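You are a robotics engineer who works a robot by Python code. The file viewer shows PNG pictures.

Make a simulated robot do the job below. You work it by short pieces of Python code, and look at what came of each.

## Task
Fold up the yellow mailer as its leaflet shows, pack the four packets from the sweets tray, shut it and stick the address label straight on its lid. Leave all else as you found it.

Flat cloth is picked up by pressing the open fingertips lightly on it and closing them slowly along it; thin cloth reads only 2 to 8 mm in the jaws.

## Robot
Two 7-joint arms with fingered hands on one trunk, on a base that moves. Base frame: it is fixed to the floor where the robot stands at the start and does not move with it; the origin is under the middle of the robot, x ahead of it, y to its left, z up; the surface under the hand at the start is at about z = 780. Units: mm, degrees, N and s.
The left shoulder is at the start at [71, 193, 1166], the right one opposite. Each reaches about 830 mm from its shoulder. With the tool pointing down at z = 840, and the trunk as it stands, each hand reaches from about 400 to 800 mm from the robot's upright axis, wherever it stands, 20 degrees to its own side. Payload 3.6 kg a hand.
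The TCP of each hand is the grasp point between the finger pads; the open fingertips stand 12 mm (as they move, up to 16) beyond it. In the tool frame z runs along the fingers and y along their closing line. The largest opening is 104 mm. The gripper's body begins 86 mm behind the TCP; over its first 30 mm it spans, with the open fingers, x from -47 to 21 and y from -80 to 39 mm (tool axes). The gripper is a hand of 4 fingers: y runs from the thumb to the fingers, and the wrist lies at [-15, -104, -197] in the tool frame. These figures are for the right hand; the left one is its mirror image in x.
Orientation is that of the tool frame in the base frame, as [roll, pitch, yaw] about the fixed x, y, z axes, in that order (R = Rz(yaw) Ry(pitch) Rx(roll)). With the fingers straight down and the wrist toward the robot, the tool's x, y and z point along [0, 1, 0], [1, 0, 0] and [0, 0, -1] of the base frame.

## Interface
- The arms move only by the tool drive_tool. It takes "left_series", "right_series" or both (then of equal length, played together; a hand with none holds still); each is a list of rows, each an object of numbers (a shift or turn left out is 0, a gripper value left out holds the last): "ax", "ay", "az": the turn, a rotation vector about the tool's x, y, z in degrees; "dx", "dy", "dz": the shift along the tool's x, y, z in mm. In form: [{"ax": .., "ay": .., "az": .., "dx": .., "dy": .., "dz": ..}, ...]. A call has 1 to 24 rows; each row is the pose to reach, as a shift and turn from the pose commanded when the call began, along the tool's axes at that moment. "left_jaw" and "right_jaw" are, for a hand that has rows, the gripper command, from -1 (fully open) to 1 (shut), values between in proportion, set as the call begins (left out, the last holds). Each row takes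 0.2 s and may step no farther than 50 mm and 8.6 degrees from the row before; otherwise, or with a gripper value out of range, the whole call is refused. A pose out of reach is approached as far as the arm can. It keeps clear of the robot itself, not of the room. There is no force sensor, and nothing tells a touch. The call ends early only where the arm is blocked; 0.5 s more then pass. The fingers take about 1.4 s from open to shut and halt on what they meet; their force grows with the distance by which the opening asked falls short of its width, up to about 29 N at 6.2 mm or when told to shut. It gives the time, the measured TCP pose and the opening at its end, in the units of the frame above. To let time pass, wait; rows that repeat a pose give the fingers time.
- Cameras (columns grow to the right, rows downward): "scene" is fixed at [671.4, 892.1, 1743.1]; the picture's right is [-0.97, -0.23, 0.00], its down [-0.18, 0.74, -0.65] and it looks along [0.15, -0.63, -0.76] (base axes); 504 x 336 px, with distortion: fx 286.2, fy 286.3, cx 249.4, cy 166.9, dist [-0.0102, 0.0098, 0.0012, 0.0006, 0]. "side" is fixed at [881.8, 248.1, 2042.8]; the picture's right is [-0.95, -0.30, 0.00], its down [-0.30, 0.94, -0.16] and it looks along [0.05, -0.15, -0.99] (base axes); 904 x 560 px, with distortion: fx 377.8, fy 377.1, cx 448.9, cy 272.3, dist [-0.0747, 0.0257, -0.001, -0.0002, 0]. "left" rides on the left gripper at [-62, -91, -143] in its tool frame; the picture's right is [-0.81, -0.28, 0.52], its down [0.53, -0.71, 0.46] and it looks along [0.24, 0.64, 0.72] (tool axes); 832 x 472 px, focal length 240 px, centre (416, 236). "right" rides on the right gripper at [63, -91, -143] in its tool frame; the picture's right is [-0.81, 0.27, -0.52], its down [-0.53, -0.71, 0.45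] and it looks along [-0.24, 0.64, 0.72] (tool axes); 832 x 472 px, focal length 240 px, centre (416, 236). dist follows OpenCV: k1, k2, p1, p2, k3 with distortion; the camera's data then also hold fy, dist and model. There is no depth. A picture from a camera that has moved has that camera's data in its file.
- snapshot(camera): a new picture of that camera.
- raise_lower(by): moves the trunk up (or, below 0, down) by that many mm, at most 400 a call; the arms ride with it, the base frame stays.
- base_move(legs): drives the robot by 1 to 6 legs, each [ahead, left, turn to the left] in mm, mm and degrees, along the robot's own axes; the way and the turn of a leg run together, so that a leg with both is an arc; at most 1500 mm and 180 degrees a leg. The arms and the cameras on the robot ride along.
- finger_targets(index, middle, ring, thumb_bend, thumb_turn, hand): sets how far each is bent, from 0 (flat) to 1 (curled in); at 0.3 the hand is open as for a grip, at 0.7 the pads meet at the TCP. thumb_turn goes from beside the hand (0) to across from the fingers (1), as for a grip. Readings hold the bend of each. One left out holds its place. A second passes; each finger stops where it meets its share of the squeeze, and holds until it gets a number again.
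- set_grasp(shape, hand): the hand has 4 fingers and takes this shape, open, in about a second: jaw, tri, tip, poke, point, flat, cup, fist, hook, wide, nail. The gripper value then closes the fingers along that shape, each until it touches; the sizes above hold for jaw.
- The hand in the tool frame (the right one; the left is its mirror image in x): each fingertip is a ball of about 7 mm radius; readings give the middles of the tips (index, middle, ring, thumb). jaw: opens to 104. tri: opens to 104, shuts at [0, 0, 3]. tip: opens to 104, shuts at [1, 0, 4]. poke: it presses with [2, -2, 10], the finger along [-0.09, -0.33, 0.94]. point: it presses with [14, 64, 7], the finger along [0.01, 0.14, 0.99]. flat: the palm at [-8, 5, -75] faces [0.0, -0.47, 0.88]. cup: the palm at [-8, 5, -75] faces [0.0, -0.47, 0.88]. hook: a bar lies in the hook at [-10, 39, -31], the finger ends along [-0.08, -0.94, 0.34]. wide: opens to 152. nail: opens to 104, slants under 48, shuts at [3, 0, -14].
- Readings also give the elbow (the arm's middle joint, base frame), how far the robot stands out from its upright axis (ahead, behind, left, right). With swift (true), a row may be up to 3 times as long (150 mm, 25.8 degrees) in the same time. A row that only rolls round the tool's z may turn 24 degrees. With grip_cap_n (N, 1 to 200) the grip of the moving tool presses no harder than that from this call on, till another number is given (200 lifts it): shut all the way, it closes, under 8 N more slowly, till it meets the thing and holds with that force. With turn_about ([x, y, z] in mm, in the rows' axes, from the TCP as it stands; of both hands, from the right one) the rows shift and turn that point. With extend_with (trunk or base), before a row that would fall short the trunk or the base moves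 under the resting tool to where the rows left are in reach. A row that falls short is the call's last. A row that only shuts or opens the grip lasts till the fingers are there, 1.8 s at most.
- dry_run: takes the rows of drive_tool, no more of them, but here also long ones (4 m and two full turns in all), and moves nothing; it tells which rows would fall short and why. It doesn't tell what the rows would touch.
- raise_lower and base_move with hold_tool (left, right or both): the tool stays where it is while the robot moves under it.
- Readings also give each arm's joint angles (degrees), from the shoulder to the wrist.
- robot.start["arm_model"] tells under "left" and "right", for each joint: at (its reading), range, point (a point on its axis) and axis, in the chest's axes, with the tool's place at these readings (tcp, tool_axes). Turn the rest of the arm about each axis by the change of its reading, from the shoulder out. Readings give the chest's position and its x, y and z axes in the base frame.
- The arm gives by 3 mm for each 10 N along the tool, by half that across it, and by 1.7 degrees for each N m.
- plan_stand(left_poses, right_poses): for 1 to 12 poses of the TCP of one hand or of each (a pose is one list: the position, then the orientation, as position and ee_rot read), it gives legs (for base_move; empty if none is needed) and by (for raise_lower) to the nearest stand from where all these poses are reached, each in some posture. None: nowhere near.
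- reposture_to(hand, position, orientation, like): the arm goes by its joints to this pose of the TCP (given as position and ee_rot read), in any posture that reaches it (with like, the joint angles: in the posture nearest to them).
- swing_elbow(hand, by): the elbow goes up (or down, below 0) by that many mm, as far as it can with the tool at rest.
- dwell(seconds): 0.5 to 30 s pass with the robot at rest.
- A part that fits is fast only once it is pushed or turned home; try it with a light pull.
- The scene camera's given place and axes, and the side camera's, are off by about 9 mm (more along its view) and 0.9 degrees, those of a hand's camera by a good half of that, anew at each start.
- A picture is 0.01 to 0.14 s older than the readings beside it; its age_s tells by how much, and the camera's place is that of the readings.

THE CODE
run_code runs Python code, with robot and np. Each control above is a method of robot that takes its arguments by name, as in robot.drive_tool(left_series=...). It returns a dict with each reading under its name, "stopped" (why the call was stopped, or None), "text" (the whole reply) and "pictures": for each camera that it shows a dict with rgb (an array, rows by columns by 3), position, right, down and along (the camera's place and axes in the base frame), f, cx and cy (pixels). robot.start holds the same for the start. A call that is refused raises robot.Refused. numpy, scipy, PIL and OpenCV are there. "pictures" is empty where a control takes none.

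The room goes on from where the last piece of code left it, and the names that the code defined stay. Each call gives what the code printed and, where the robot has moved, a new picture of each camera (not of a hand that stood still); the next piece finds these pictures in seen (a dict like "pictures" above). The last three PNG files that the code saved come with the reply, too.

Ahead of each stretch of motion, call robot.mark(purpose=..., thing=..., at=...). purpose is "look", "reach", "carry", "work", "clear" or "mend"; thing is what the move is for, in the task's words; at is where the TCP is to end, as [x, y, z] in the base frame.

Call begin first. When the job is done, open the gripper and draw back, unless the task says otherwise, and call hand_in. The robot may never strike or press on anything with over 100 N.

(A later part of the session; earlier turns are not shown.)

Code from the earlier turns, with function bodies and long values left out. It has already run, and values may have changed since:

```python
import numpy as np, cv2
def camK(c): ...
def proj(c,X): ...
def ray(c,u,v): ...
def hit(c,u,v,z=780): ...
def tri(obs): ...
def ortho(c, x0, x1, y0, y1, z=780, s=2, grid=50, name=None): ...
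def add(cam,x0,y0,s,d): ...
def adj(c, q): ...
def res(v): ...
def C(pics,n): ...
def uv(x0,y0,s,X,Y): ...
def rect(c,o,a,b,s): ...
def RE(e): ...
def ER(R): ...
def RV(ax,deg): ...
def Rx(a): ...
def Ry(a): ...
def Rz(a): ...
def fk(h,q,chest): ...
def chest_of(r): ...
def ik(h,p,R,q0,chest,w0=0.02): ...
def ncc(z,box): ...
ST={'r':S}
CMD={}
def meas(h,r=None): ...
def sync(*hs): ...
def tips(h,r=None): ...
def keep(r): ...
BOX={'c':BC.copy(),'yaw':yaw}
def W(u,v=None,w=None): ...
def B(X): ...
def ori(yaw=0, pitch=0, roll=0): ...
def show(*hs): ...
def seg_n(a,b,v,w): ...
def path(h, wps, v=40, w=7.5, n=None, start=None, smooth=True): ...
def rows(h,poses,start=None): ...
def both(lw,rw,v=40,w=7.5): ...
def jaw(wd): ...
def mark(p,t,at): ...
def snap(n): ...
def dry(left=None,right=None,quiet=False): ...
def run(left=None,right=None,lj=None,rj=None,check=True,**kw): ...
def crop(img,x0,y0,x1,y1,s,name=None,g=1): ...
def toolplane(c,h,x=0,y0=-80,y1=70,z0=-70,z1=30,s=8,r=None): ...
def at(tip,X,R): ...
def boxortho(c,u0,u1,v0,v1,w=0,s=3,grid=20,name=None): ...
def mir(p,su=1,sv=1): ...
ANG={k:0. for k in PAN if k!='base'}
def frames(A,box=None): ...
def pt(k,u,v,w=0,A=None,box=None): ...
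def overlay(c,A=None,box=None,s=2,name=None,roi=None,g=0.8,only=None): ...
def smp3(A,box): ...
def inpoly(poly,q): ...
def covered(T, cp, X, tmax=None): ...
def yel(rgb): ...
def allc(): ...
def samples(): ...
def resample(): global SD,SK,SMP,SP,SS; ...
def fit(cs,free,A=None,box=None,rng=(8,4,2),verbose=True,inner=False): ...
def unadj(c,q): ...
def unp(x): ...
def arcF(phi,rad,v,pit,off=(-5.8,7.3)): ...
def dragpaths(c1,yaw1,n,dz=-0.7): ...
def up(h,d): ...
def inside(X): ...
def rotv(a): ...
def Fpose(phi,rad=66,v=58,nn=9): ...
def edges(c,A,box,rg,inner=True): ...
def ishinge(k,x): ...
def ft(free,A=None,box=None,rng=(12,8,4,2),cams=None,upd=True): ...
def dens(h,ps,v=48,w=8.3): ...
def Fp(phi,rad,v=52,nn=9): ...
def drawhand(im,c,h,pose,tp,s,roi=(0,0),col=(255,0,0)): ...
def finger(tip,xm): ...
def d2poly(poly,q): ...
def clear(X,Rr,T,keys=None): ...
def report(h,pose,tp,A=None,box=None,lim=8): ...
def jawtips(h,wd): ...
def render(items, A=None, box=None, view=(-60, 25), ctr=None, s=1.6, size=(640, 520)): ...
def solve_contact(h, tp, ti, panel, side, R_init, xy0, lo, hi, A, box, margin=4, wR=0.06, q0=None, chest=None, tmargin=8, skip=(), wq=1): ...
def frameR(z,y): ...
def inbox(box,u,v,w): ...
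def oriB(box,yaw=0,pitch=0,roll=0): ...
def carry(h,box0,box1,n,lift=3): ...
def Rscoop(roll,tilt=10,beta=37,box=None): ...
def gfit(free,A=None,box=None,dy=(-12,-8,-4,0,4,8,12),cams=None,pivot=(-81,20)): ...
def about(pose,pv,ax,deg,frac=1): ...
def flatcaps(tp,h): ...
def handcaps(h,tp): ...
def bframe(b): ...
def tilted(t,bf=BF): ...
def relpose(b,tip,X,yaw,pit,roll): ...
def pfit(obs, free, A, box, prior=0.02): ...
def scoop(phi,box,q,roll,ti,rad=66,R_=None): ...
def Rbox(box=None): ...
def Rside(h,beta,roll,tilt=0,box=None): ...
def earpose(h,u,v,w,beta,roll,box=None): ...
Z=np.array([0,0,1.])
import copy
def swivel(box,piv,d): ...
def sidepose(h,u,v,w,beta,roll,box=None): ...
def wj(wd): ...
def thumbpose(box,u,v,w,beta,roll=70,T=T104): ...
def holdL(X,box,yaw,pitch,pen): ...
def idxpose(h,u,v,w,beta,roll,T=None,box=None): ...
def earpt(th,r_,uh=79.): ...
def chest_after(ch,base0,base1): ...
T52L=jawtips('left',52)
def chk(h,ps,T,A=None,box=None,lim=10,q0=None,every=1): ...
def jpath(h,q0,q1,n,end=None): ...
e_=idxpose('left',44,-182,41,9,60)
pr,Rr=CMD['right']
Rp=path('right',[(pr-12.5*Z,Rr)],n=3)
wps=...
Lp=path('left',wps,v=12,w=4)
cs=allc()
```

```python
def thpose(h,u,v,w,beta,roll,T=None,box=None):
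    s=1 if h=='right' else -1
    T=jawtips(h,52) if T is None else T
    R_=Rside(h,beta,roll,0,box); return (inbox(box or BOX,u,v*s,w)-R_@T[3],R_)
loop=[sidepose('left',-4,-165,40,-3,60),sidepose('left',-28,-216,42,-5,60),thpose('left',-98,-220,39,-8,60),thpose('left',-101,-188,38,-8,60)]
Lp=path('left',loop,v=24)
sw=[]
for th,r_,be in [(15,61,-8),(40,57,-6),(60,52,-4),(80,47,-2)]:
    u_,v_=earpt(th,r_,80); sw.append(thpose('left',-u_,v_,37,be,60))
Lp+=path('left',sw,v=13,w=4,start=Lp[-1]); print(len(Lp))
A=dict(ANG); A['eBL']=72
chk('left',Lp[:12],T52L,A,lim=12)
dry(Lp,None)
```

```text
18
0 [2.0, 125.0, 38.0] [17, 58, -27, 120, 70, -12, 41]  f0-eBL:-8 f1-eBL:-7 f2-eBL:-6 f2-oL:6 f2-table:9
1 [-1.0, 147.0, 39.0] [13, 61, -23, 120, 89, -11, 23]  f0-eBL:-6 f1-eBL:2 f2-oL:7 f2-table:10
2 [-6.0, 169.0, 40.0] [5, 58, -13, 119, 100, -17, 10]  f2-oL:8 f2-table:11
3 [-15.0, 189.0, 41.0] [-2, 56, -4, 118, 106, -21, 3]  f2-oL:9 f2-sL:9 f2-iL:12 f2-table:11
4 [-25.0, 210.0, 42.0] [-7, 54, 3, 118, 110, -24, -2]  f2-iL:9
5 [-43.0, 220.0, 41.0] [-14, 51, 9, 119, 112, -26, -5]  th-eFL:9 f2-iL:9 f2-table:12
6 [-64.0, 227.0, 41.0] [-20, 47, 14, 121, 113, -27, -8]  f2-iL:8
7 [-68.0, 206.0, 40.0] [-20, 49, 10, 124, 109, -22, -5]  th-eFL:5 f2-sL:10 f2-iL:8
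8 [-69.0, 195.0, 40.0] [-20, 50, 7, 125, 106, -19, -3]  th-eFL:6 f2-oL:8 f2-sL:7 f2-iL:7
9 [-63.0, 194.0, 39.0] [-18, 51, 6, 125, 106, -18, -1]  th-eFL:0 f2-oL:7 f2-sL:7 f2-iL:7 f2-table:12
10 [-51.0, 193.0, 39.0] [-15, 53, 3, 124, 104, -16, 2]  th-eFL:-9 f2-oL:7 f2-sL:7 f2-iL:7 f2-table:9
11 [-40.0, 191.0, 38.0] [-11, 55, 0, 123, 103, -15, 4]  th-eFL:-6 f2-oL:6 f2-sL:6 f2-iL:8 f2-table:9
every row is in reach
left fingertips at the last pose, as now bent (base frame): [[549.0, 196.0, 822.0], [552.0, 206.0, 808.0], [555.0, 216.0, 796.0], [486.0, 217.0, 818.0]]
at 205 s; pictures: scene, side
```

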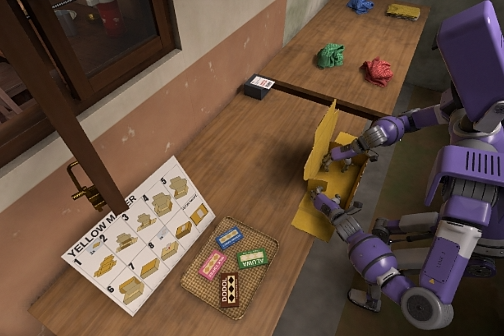

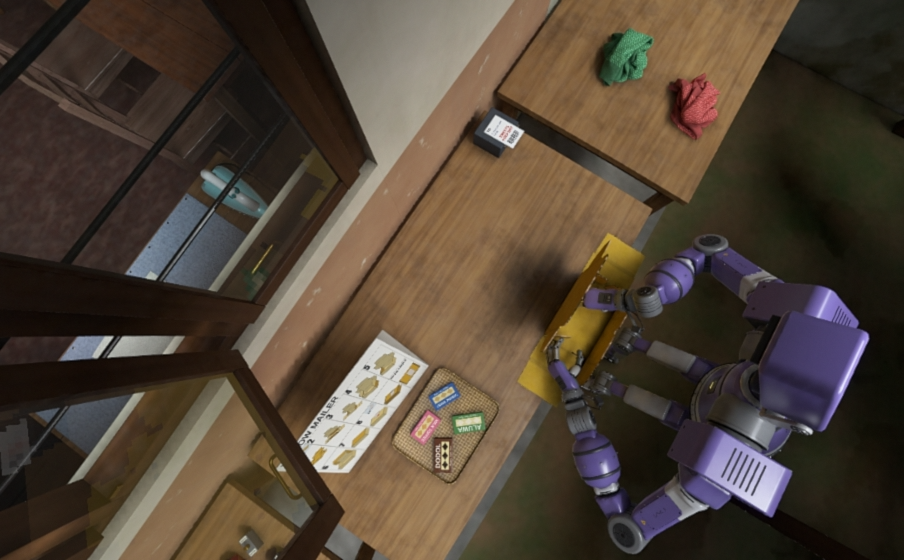

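```python
loop=[sidepose('left',-4,-168,40,-3,60),sidepose('left',-26,-222,42,-5,60),thpose('left',-102,-226,39,-8,60),thpose('left',-104,-188,38,-8,60)]
Lp=path('left',loop,n=9)
Lp+=path('left',sw,n=8,start=Lp[-1])
Lp+=path('left',[sidepose('left',3,-93,38,-2,60)],n=6,start=Lp[-1]); print(len(Lp))
mark('work','left ears of the mailer',Lp[-1][0])
r=run(Lp,None)
cs=allc(); ANG.update(eBL=133,eFL=133,B=85,F=86)
ft(['x','y','yaw','B','F','eBL','eFL'],rng=(16,12,8,4,2)); show(); print(inside(BOX['c']))
overlay(cs[1],name='o1.png')
```

```text
23
n [174, 76, 233, 204] med 0.35 c [483.1  71.4 782. ] yaw -16.05 x=1.2(0.1) y=-0.3(0.2) yaw=-0.1(0.0) B=83.9(0.1) F=88.0(0.1) eBL=130.7(0.3) eFL=134.1(0.6)
left tcp(box) [ 0.9 95.5 36.9] meas-cmd [-0.7  2.5 -1.1] dang [-0.1 -0.2 -0.2] w 51.8 q [63.6, 67.9, -85.5, 121.5, 126.9, 14.6, -4.3]
   tips(tool) [[-5.9, 32.1, 4.2], [11.1, 33.4, 4.4], [27.0, 33.4, 0.3], [-0.1, -33.5, 1.4]] bend [0.51, 0.5, 0.5, 0.5, 1.0]
   tips(box) [[33.2, 89.9, 40.0], [34.3, 98.3, 25.2], [34.0, 109.8, 13.5], [-32.5, 93.1, 36.1]]
right tcp(box) [ 17.2 -34.8  13.1] meas-cmd [-0.6 -0.4  7.6] dang [ 0.1 -0.2 -0.2] w 52.3 q [51.8, 36.2, -56.0, 128.6, 14.5, -80.7, 46.0]
   tips(tool) [[4.9, 33.7, 4.1], [-11.2, 33.4, 4.1], [-26.7, 34.2, 0.9], [0.4, -34.2, 2.6]] bend [0.5, 0.5, 0.5, 0.5, 1.0]
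   tips(box) [[46.7, -17.9, 9.1], [52.4, -32.9, 9.1], [58.8, -47.1, 12.3], [-14.8, -47.0, 10.4]]
20.866177444195
at 211 s; pictures: scene, left, side, o1.png
```

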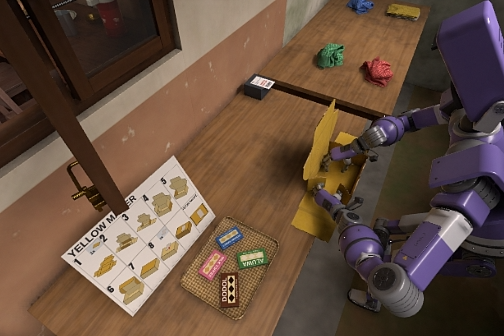

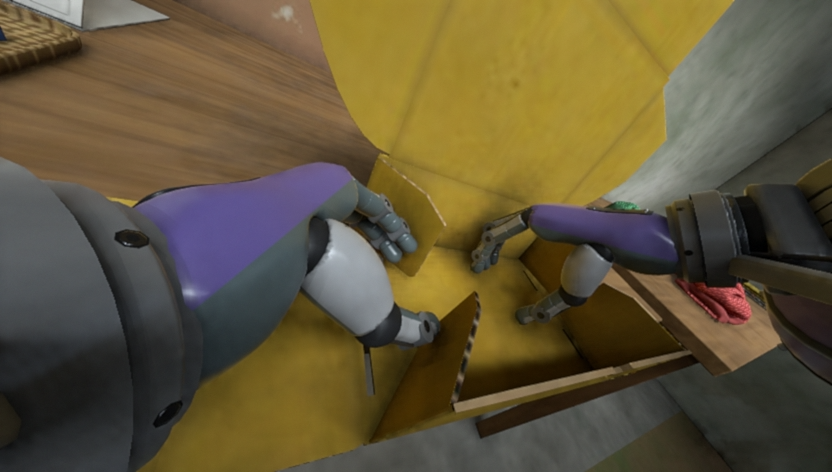

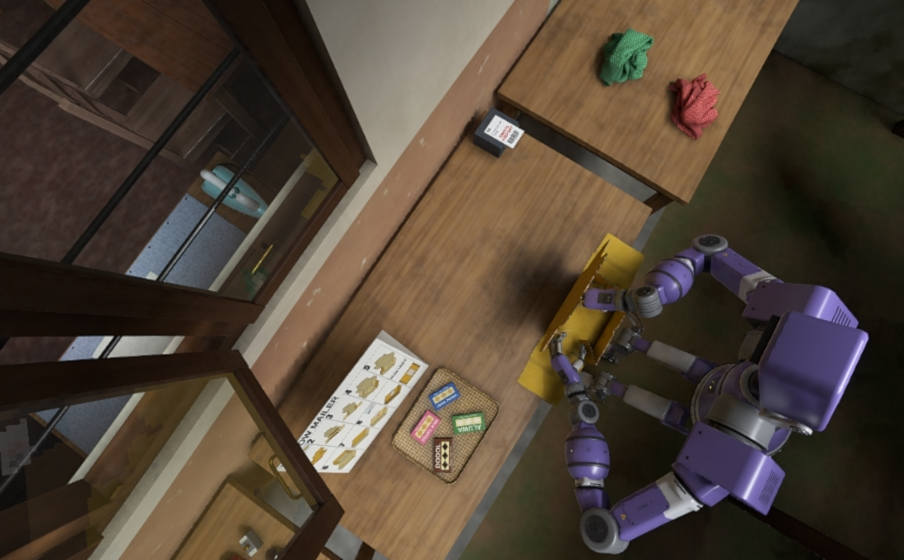

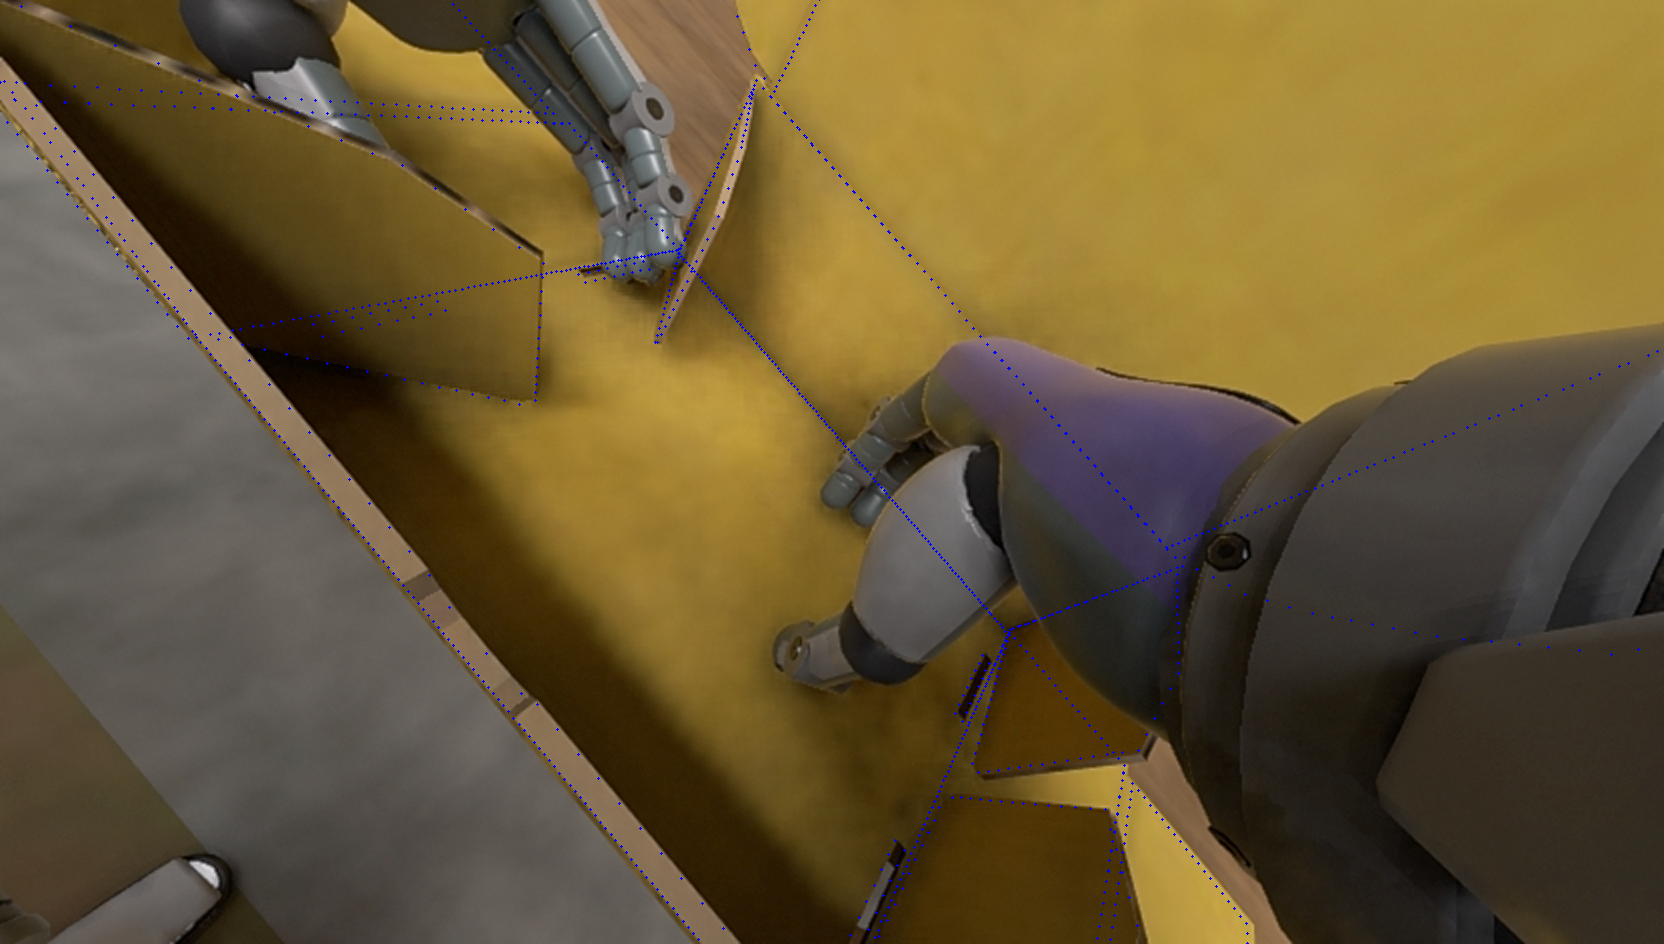

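```python
def flapA(side,o,t,A=None):
    A=dict(ANG if A is None else A); A['o'+side]=o; A['s'+side]=t/2; A['i'+side]=t/2; return A
def rollpose(h,o,t,s_,u,yaw,pitch,dn=0,T=None,box=None):
    side='L' if h=='left' else 'R'; sg=1 if h=='left' else -1
    T=jawtips(h,52) if T is None else T
    A=flapA(side,o,t); R_=oriB(box or BOX,-sg*yaw,pitch,0)
    X=pt('i'+side,u,sg*(216+s_),-8.3-dn,A,box)
    return (X-R_@T[0],R_),A
ANG.update(eBL=88,eFL=90,B=83,F=84)
KF=[(0,0,42,-62,50,62,22),(10,6,42,-62,50,62,10),(22,14,41,-62,52,62,3),(40,20,40,-56,60,60,0),(60,22,38,-36,75,58,0),(80,22,36,-18,87,55,0),(91,30,35,-14,90,52,0),(91,60,36,-14,90,47,0),(91,90,39,-14,90,38,0),(91,112,51,-14,90,22,0),(91,132,64,-14,90,4,0)]
q=np.array([20,45,-10,90,120,-30,-30.]); ch=chest_of(ST['r'])
for kf in KF:
    ps,A=rollpose('left',*kf)
    q,e1,e2=ik('left',ps[0],ps[1],q,ch)
    tb=np.round([B(ps[0]+ps[1]@t) for t in T52L]).astype(int)
    print(kf[:2],tb[[0,2,3]].tolist(),np.round(q).astype(int).tolist(),round(e1,1),'wr',np.round(B(ps[0]+ps[1]@np.array([15,-104,-197]))).astype(int).tolist(),report('left',ps,T52L,A,lim=9))
```

```text
(0, 0) [[-62, 258, -30], [-38, 282, -28], [-78, 286, -88]] [7, 23, 18, 70, 136, -85, -122] 0.0 wr [-201, 457, -57] f0-iL:-5 f1-iL:-7 f2-iL:-8 f2-table:6
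(10, 6) [[-62, 260, 10], [-38, 284, 13], [-78, 288, -48]] [2, 24, 20, 82, 137, -80, -116] 0.0 wr [-201, 459, -16] f0-iL:-8 f1-iL:-8 f2-iL:-5
(22, 14) [[-62, 249, 50], [-37, 272, 53], [-77, 278, -8]] [-2, 25, 22, 92, 138, -76, -110] 0.0 wr [-194, 452, 23] f0-iL:-7 f1-iL:-1 f2-iL:2
(40, 20) [[-56, 221, 90], [-28, 240, 93], [-68, 253, 33]] [-1, 30, 20, 101, 136, -74, -102] 0.0 wr [-159, 442, 72] f0-iL:-3 f1-iL:5
(60, 22) [[-36, 183, 116], [-4, 194, 119], [-39, 219, 61]] [13, 37, 9, 100, 134, -78, -93] 0.0 wr [-79, 423, 106] f0-iL:-0 f1-iL:4
(80, 22) [[-18, 140, 127], [15, 144, 130], [-14, 179, 73]] [28, 37, -2, 96, 129, -82, -87] 0.0 wr [-10, 384, 130] f0-iL:-0 f1-iL:1 f2-iL:5
(91, 30) [[-14, 111, 125], [20, 113, 128], [-8, 152, 74]] [32, 36, -7, 98, 125, -81, -84] 0.0 wr [7, 353, 141] f0-iL:-0 f1-iL:-0 f2-iL:4
(91, 60) [[-14, 93, 115], [20, 95, 118], [-8, 138, 67]] [33, 37, -10, 102, 119, -77, -81] 0.0 wr [7, 333, 152] th-eFL:6 th-oL:5 f0-iL:-0 f1-iL:-0 f2-iL:4
(91, 90) [[-14, 80, 97], [20, 81, 101], [-8, 132, 57]] [35, 39, -14, 106, 111, -74, -74] 0.0 wr [7, 311, 171] th-eFL:0 th-oL:-1 f0-iL:-0 f1-iL:-0 f2-iL:4
(91, 112) [[-14, 68, 76], [19, 68, 80], [-8, 129, 52]] [41, 40, -21, 113, 94, -74, -60] 0.0 wr [7, 270, 211] th-eFL:-3 th-oL:-4 f0-iL:-0 f1-iL:-0 f2-iL:3
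(91, 132) [[-14, 65, 50], [19, 64, 54], [-8, 131, 46]] [49, 38, -30, 118, 76, -82, -44] 0.0 wr [7, 216, 241] th-eFL:-1 th-oL:-2 th-sL:8 f0-iL:-0 f1-iL:-0 f2-iL:3
at 211 s; pictures: none, as the robot has not moved
```

```python
from scipy.spatial.transform import Rotation as Ro, Slerp
def Rmix(R0,R1,t): return R0@Ro.from_rotvec(Ro.from_matrix(R0.T@R1).as_rotvec()*t).as_matrix()
F0,_=rollpose('left',0,0,42,-62,50,62,37)
print(np.round(B(F0[0])))
p1=sidepose('left',4.5,-89,38,-2,60)
p2=sidepose('left',0,-165,44,-3,60)
Re=p2[1]
Lp=path('left',[p1],n=1)
Lp+=path('left',[p2],n=5,start=p1)
Lp+=path('left',[(W(-62,262,52),Rmix(Re,F0[1],0.45)),(W(-120,318,0),Rmix(Re,F0[1],0.85)),(W(-112,314,-66),F0[1]),F0],v=32,w=7.5,start=p2)
print(len(Lp))
chk('left',Lp,T52L,lim=16)
dry(Lp,None)
```

```text
[-70. 276. -73.]
20
0 [4.0, 89.0, 38.0] [66, 67, -88, 121, 130, 15, -7]  f2-base:6 th-eFL:-11 f0-eBL:-10 f1-eBL:-8 f2-eBL:-8 f2-oL:13 f2-table:8
1 [4.0, 99.0, 39.0] [64, 68, -85, 121, 127, 14, -4]  f2-base:6 th-eFL:-9 f0-eBL:-9 f1-eBL:-7 f2-eBL:-7 f2-oL:10 f2-table:9
2 [3.0, 118.0, 40.0] [58, 71, -79, 121, 119, 11, 4]  f2-base:10 th-eFL:-9 f0-eBL:-8 f1-eBL:-7 f2-eBL:-0 f2-oL:8 f2-table:11
3 [2.0, 137.0, 42.0] [53, 73, -73, 120, 103, 9, 20]  th-eFL:0 f0-eBL:-2 f1-eBL:7 f2-oL:9 f2-table:12
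4 [1.0, 156.0, 43.0] [57, 76, -78, 119, 84, 10, 41]  f2-oL:11 f2-table:14
5 [-0.0, 165.0, 44.0] [59, 78, -80, 119, 76, 11, 49]  f2-oL:12 f2-table:14
6 [-6.0, 175.0, 45.0] [59, 79, -82, 119, 71, 15, 50]  f2-oL:15
7 [-19.0, 195.0, 47.0] [57, 82, -83, 118, 65, 23, 49]  
8 [-32.0, 216.0, 48.0] [55, 85, -85, 117, 60, 30, 46]  
9 [-45.0, 236.0, 50.0] [53, 87, -86, 115, 56, 38, 43]  
10 [-58.0, 256.0, 52.0] [52, 89, -88, 112, 53, 47, 39]  
11 [-72.0, 271.0, 43.0] [50, 88, -90, 108, 50, 55, 33]  
12 [-85.0, 285.0, 31.0] [47, 86, -91, 103, 48, 63, 27]  
13 [-99.0, 298.0, 19.0] [45, 83, -92, 97, 46, 71, 22]  
14 [-113.0, 311.0, 7.0] [43, 80, -93, 90, 44, 78, 16]  
15 [-118.0, 317.0, -14.0] [41, 75, -93, 82, 43, 84, 12]  
16 [-115.0, 315.0, -45.0] [41, 68, -93, 71, 42, 89, 9]  
17 [-104.0, 307.0, -67.0] [41, 62, -92, 63, 41, 91, 8]  
18 [-81.0, 287.0, -71.0] [43, 60, -92, 65, 41, 87, 8]  f0-iL:13 f1-iL:8 f2-iL:8
19 [-70.0, 276.0, -73.0] [44, 59, -91, 65, 41, 85, 8]  f0-iL:10 f1-iL:7 f2-iL:5 f2-table:6
every row is in reach
left fingertips at the last pose, as now bent (base frame): [[495.0, 338.0, 735.0], [510.0, 345.0, 736.0], [524.0, 354.0, 739.0], [487.0, 371.0, 678.0]]
at 211 s; pictures: scene, side
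```

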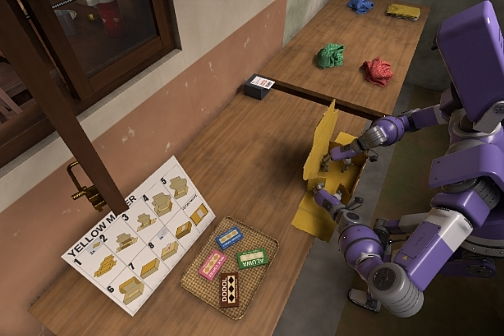

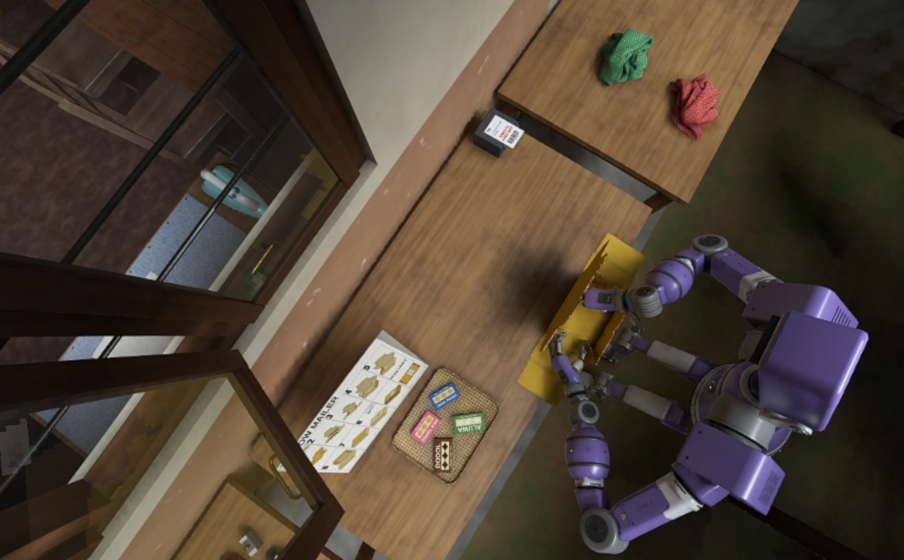

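```python
from scipy.optimize import brentq
def rollkeys(h,vth=134.0):
    sg=1 if h=='left' else -1; T=jawtips(h,52)
    K=[(0,0,42,-66,50,62,37),(10,6,42,-66,50,62,12),(22,14,41,-65,52,62,4),(40,20,40,-57,60,60,0),(60,22,38,-36,75,58,0),(80,22,36,-18,87,55,0),(91,30,35,-14,90,52,0),(91,60,36,-14,90,47,0)]
    for t,pitch in [(90,38),(112,21),(132,4)]:
        def f(s_):
            ps,_=rollpose(h,91,t,s_,-14,90,pitch); return sg*B(ps[0]+ps[1]@T[3])[1]-vth
        K.append((91,t,brentq(f,20,80),-14,90,pitch,0))
    return K
KF=rollkeys('left'); print([round(k[2],1) for k in KF])
KP=[rollpose('left',*k)[0] for k in KF]
F0=KP[0]
Lp=path('left',[p1],n=1)
Lp+=path('left',[p2],n=4,start=p1)
Lp+=path('left',[(W(-62,262,52),Rmix(Re,F0[1],0.45)),(W(-120,318,0),Rmix(Re,F0[1],0.85)),(W(-112,314,-66),F0[1]),F0],v=34,w=7.8,start=p2)
test=Lp[::2]+KP
print(len(Lp),len(test)); dry(test,None)
q=chk('left',Lp,T52L,lim=8,every=6)
chk('left',KP,T52L,lim=-99,q0=q)
```

```text
[42, 42, 41, 40, 38, 36, 35, 36, 37.1, 46.3, 59.6]
19 21
every row is in reach
left fingertips at the last pose, as now bent (base frame): [[489.0, 143.0, 834.0], [505.0, 138.0, 834.0], [520.0, 132.0, 838.0], [513.0, 205.0, 831.0]]
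0 [4.0, 89.0, 38.0] [66, 67, -88, 121, 130, 15, -7]  f2-base:6 th-eFL:-11 f0-eBL:-10 f1-eBL:-8 f2-eBL:-8
6 [-19.0, 195.0, 46.0] [59, 82, -86, 118, 65, 23, 49]  
12 [-98.0, 296.0, 20.0] [47, 84, -94, 97, 47, 70, 22]  
18 [-74.0, 276.0, -73.0] [45, 59, -94, 65, 42, 86, 7]  f1-iL:8 f2-iL:5
0 [-74.0, 276.0, -73.0] [45, 59, -94, 65, 42, 86, 7]  
1 [-74.0, 279.0, -19.0] [47, 70, -93, 81, 42, 80, 5]  
2 [-72.0, 268.0, 22.0] [50, 77, -92, 92, 40, 75, 6]  
3 [-62.0, 241.0, 63.0] [56, 82, -90, 101, 32, 67, 14]  
4 [-36.0, 204.0, 90.0] [68, 78, -88, 100, 15, 63, 35]  
5 [-13.0, 163.0, 102.0] [79, 69, -89, 96, 3, 63, 50]  
6 [-8.0, 134.0, 102.0] [82, 66, -90, 98, -1, 58, 54]  
7 [-8.0, 118.0, 94.0] [85, 65, -92, 102, -6, 51, 58]  
8 [-8.0, 110.0, 80.0] [91, 65, -97, 106, -15, 43, 67]  
9 [-8.0, 104.0, 70.0] [110, 62, -114, 114, -37, 31, 92]  
10 [-8.0, 101.0, 54.0] [135, 45, -142, 118, -46, 17, 114]
at 211 s; pictures: scene, side
```

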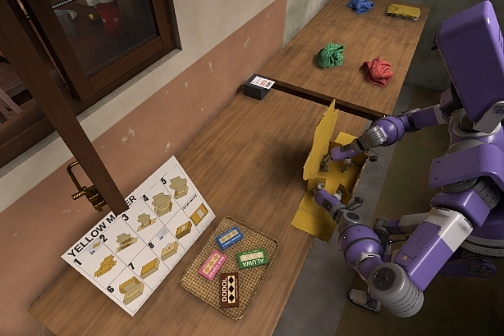

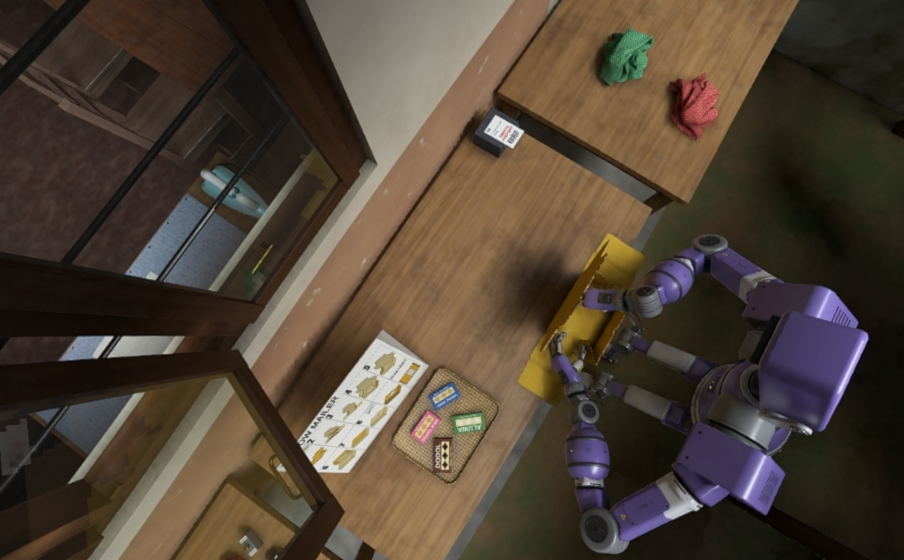

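```python
mark('reach','left side flap of the mailer',Lp[-1][0])
r=run(Lp,None)
cs=allc(); ANG.update(eBL=89,eFL=91,B=83,F=84)
ft(['x','y','yaw','B','F','eBL','eFL','eBR','eFR'],rng=(16,12,8,4,2)); show(); print(inside(BOX['c']),ST['r']['left_elbow'])
overlay(cs[1],name='o1.png')
```

```text
n [91, 117, 213, 214] med 0.36 c [483.6  70.4 782. ] yaw -16.16 x=0.5(0.2) y=-1.0(0.3) yaw=-0.1(0.1) B=81.9(0.1) F=84.5(0.2) eBL=88.0(0.3) eFL=90.1(0.7) eBR=85.1(0.4) eFR=87.6(0.9)
left tcp(box) [-75.2 280.6 -75.2] meas-cmd [-0.3  3.5 -2.6] dang [ 0.1 -0.1 -0.1] w 52.5 q [35.4, 58.4, -76.7, 63.9, 32.9, 83.0, 11.6]
   tips(tool) [[-6.2, 32.9, 4.7], [11.1, 33.4, 4.4], [27.0, 33.4, 0.3], [-0.3, -34.1, 2.7]] bend [0.5, 0.5, 0.5, 0.51, 1.0]
   tips(box) [[-67.3, 261.5, -48.4], [-54.1, 272.7, -47.8], [-44.2, 285.7, -45.8], [-84.1, 290.9, -106.6]]
right tcp(box) [ 17.6 -32.8  12.2] meas-cmd [0.6 0.7 6.7] dang [ 0.  -0.3  0. ] w 52.3 q [51.8, 36.2, -56.0, 128.6, 14.4, -80.5, 46.0]
   tips(tool) [[6.5, 33.1, 3.9], [-11.2, 33.4, 4.1], [-26.7, 34.2, 0.9], [0.4, -34.2, 2.6]] bend [0.5, 0.5, 0.5, 0.5, 1.0]
   tips(box) [[46.0, -14.5, 8.5], [52.8, -30.8, 8.3], [59.3, -44.9, 11.5], [-14.2, -45.2, 9.4]]
21.60484162781897 [326.9, 589.2, 978.6]
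at 215 s; pictures: scene, left, side, o1.png
```

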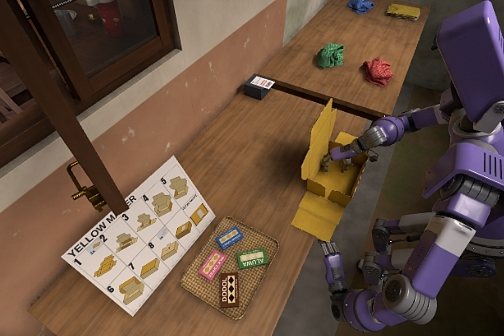

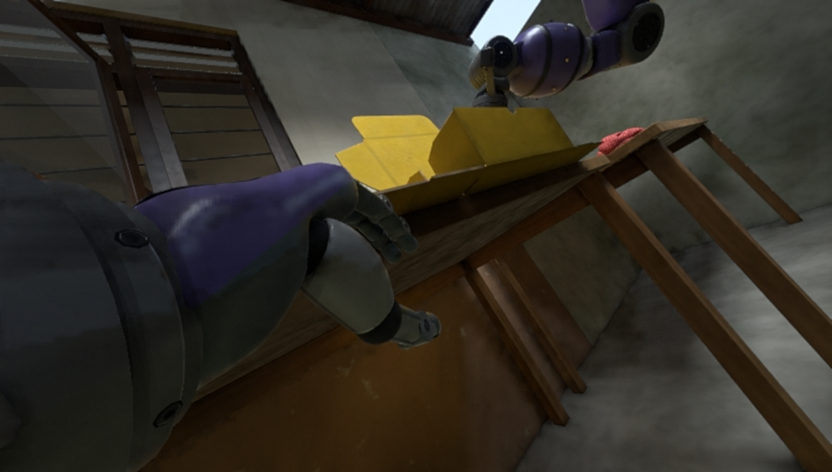

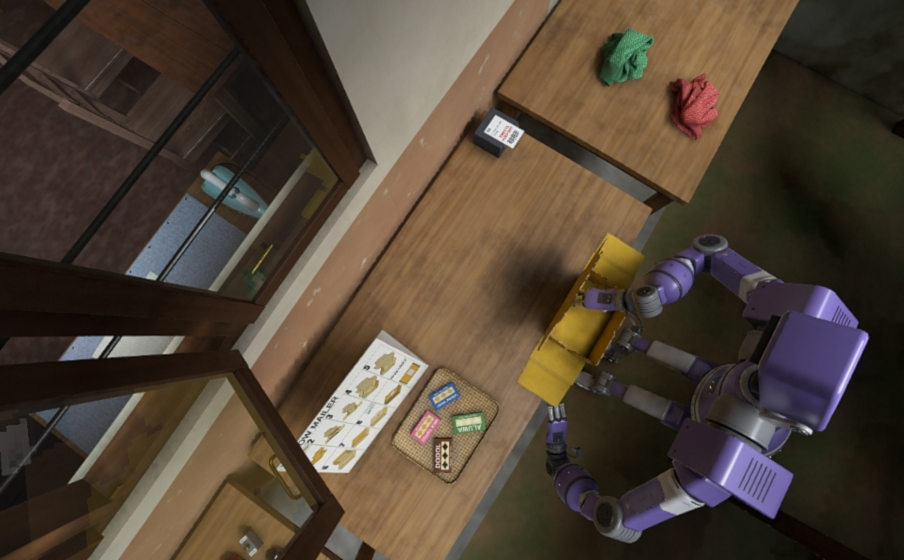

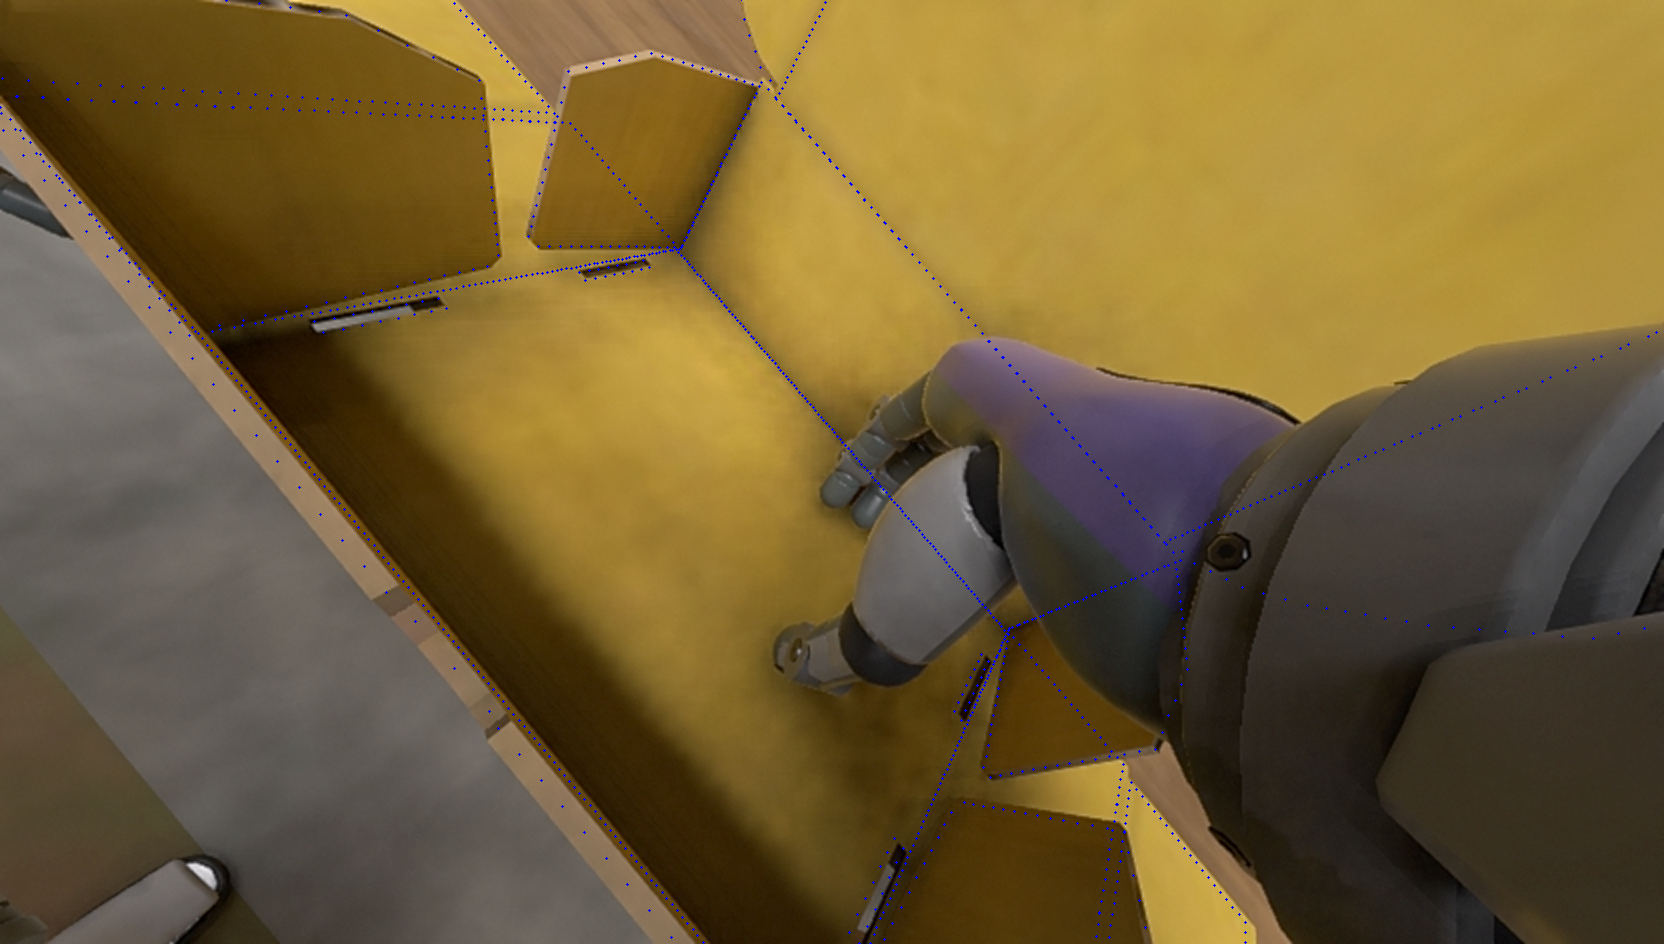

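```python
KF=rollkeys('left'); KP=[rollpose('left',*k)[0] for k in KF]
Lp=path('left',KP[1:7],v=22,w=6); print(len(Lp))
mark('work','left side wall of the mailer',Lp[-1][0])
r=run(Lp,None)
cs=allc(); ANG.update(oL=90,sL=15,iL=15)
ft(['x','y','yaw','B','F','oL','sL','iL'],rng=(16,12,8,4,2)); show(); print(inside(BOX['c']),ST['r']['left_elbow'])
overlay(cs[1],name='o1.png');overlay(cs[0],name='o0.png')
```

```text
14
n [128, 80, 192, 192] med 0.49 c [483.7  70.7 782. ] yaw -16.24 x=0.1(0.2) y=0.3(0.2) yaw=-0.1(0.0) B=81.8(0.1) F=84.4(0.1) oL=89.2(0.5) sL=23.9(8.9) iL=9.4(9.0)
left tcp(box) [ -7.8 136.3 101.5] meas-cmd [ 0.4  2.5 -0.2] dang [-0.1 -0.3  0.2] w 52.3 q [70.1, 65.7, -74.3, 98.4, -9.1, 58.7, 60.7]
   tips(tool) [[-6.2, 32.9, 4.7], [10.2, 34.0, 3.1], [27.0, 33.4, 0.3], [-0.3, -34.1, 2.7]] bend [0.5, 0.5, 0.5, 0.51, 1.0]
   tips(box) [[-14.0, 112.3, 124.5], [2.4, 113.0, 126.4], [19.1, 115.6, 127.8], [-8.0, 155.2, 73.0]]
right tcp(box) [ 17.6 -32.9  12.2] meas-cmd [0.5 0.9 6.7] dang [ 0.1 -0.2  0. ] w 52.3 q [52.1, 36.2, -55.9, 128.9, 14.6, -80.9, 45.9]
   tips(tool) [[6.5, 33.1, 3.9], [-11.2, 33.4, 4.1], [-26.7, 34.2, 0.9], [0.4, -34.2, 2.6]] bend [0.5, 0.5, 0.5, 0.5, 1.0]
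   tips(box) [[45.9, -14.5, 8.4], [52.8, -30.8, 8.2], [59.3, -44.9, 11.4], [-14.2, -45.3, 9.5]]
21.589738792514858 [405.6, 588.8, 1057.8]
at 218 s; pictures: scene, left, side, o1.png, o0.png
```

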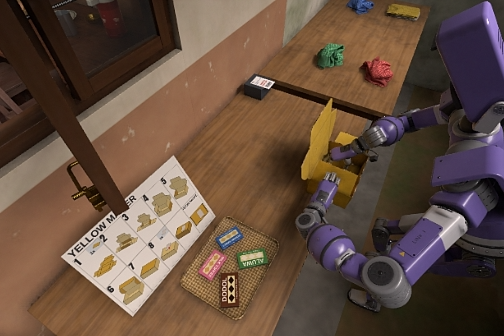

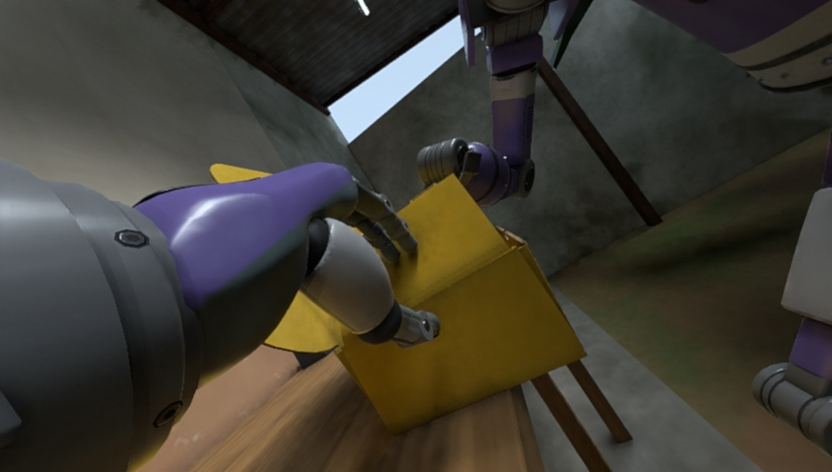

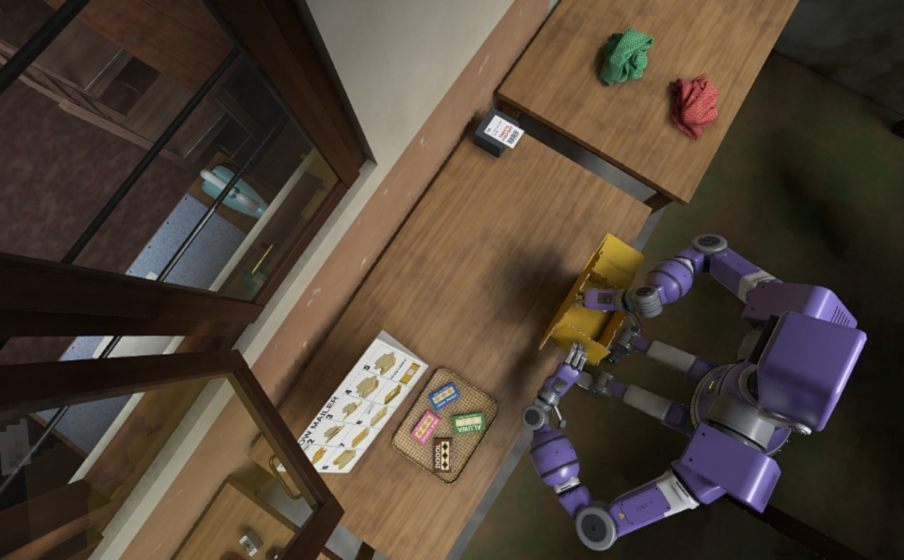

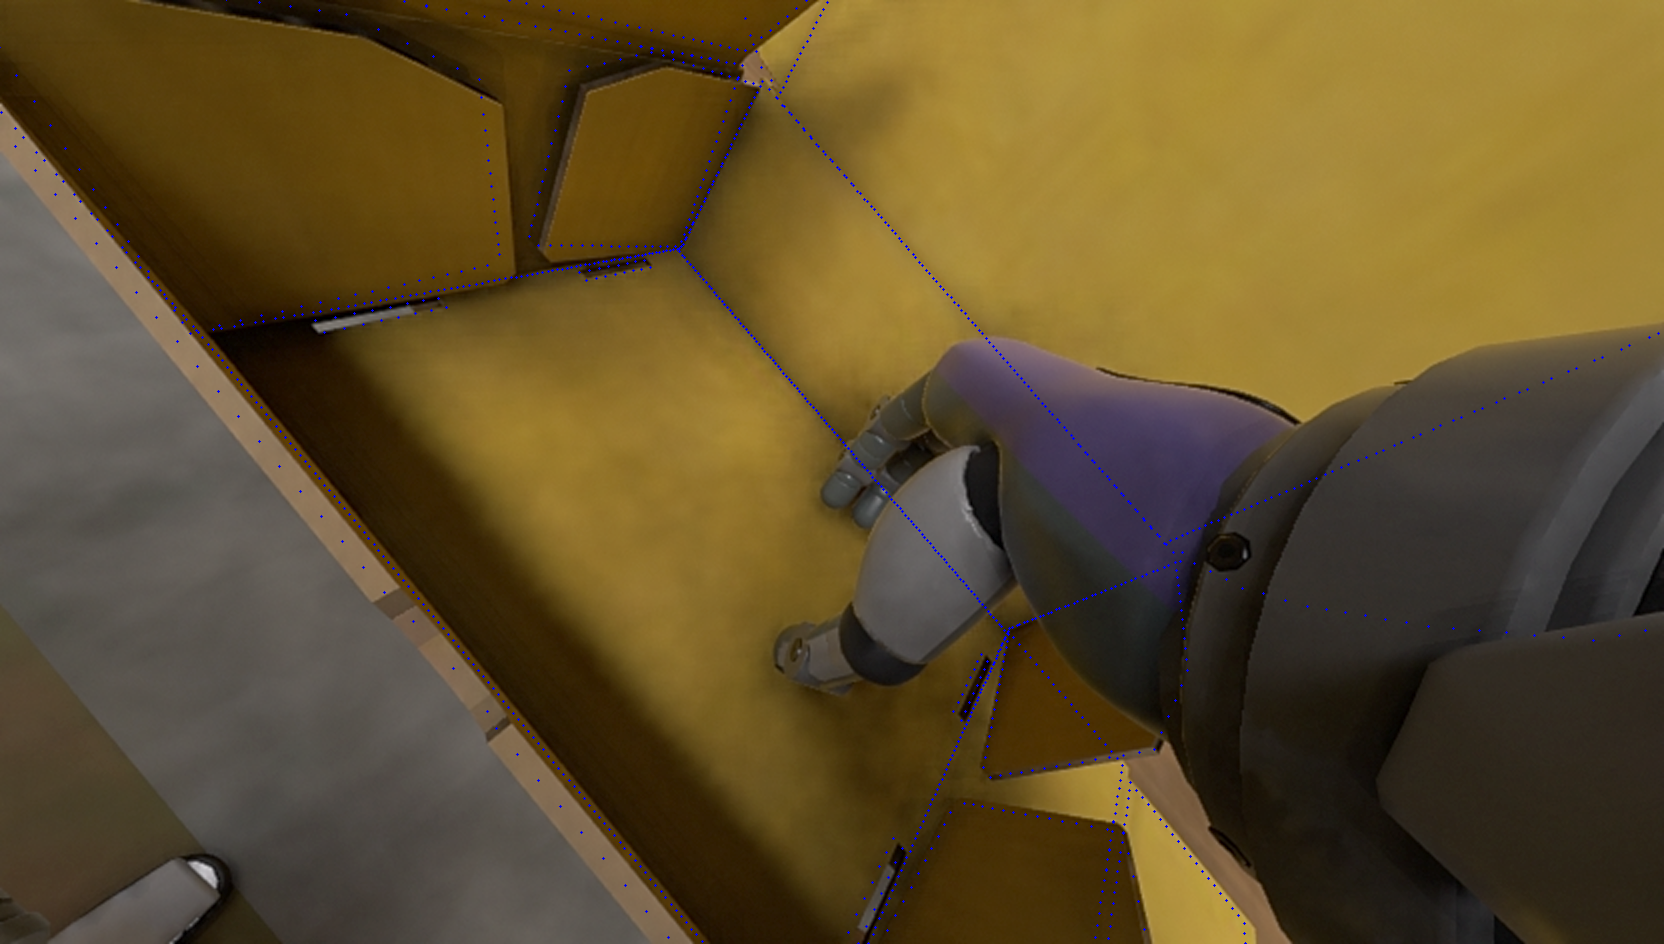

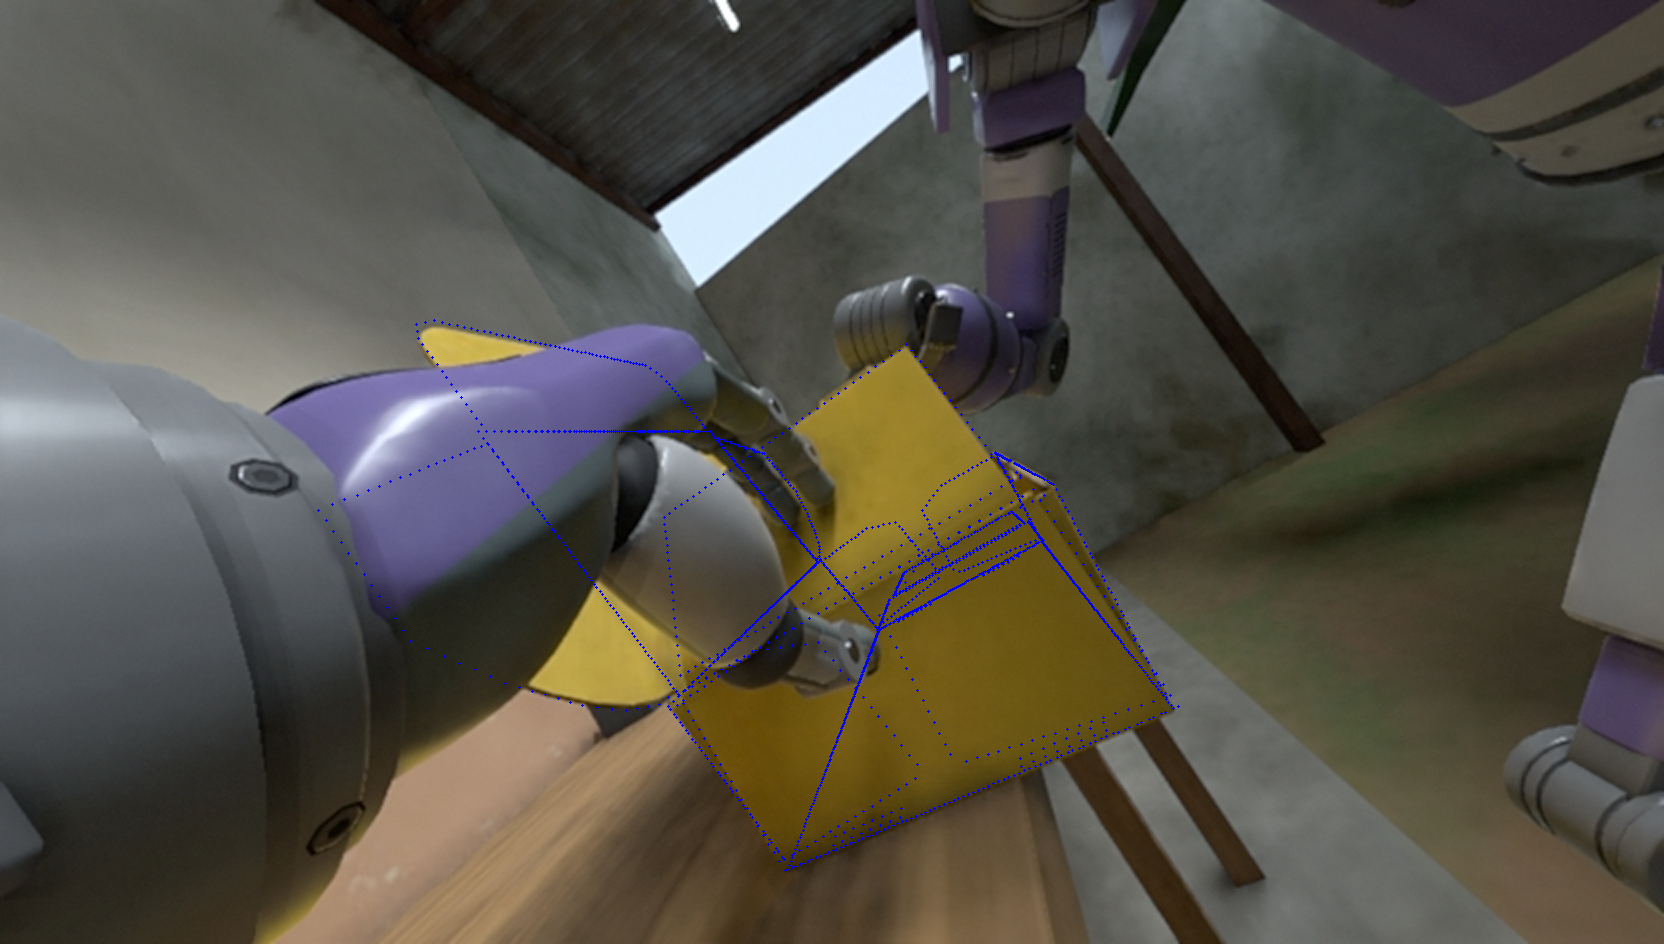

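```python
KF=rollkeys('left',133.0); KP=[rollpose('left',*k)[0] for k in KF]
Lp=path('left',KP[7:],v=10,w=4.5); print(len(Lp))
mark('work','left inner wall of the mailer',Lp[-1][0])
r=run(Lp,None)
cs=allc(); ANG.update(oL=90,sL=66,iL=66,eBL=94,eFL=94)
ft(['x','y','yaw','B','F','oL','iL'],rng=(16,12,8,4,2)); show(); print(inside(BOX['c']),ST['r']['left_elbow'])
overlay(cs[1],name='o1.png');overlay(cs[0],name='o0.png')
```

```text
13
n [147, 82, 218, 177] med 0.29 c [484.   71.9 782. ] yaw -16.27 x=0.3(0.1) y=1.3(0.2) yaw=-0.0(0.0) B=85.0(0.1) F=85.0(0.1) oL=90.5(0.3) iL=61.6(0.7)
left tcp(box) [ -8.4 100.9  53.9] meas-cmd [-0.4  1.9  0.5] dang [-0.2 -0.2  0.1] w 52.1 q [109.6, 56.3, -107.7, 118.1, -78.1, 35.9, 136.3]
   tips(tool) [[-6.2, 32.9, 4.7], [10.6, 33.0, 3.8], [27.0, 33.4, 0.3], [-0.3, -34.1, 2.7]] bend [0.5, 0.5, 0.5, 0.49, 1.0]
   tips(box) [[-14.5, 67.7, 51.5], [2.3, 67.7, 52.5], [18.7, 67.6, 56.1], [-8.8, 134.7, 48.8]]
right tcp(box) [ 17.6 -34.4  12.3] meas-cmd [0.5 0.8 6.8] dang [ 0.1 -0.2  0.1] w 52.1 q [52.0, 36.2, -56.0, 128.7, 14.6, -80.7, 45.9]
   tips(tool) [[6.5, 33.1, 3.9], [-11.2, 33.4, 4.1], [-26.7, 34.2, 0.9], [0.4, -34.2, 2.6]] bend [0.5, 0.5, 0.5, 0.5, 1.0]
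   tips(box) [[45.9, -15.9, 8.5], [52.8, -32.2, 8.3], [59.4, -46.3, 11.5], [-14.2, -46.8, 9.6]]
21.568514334140698 [478.8, 543.7, 1125.0]
at 221 s; pictures: scene, left, side, o1.png, o0.png
```

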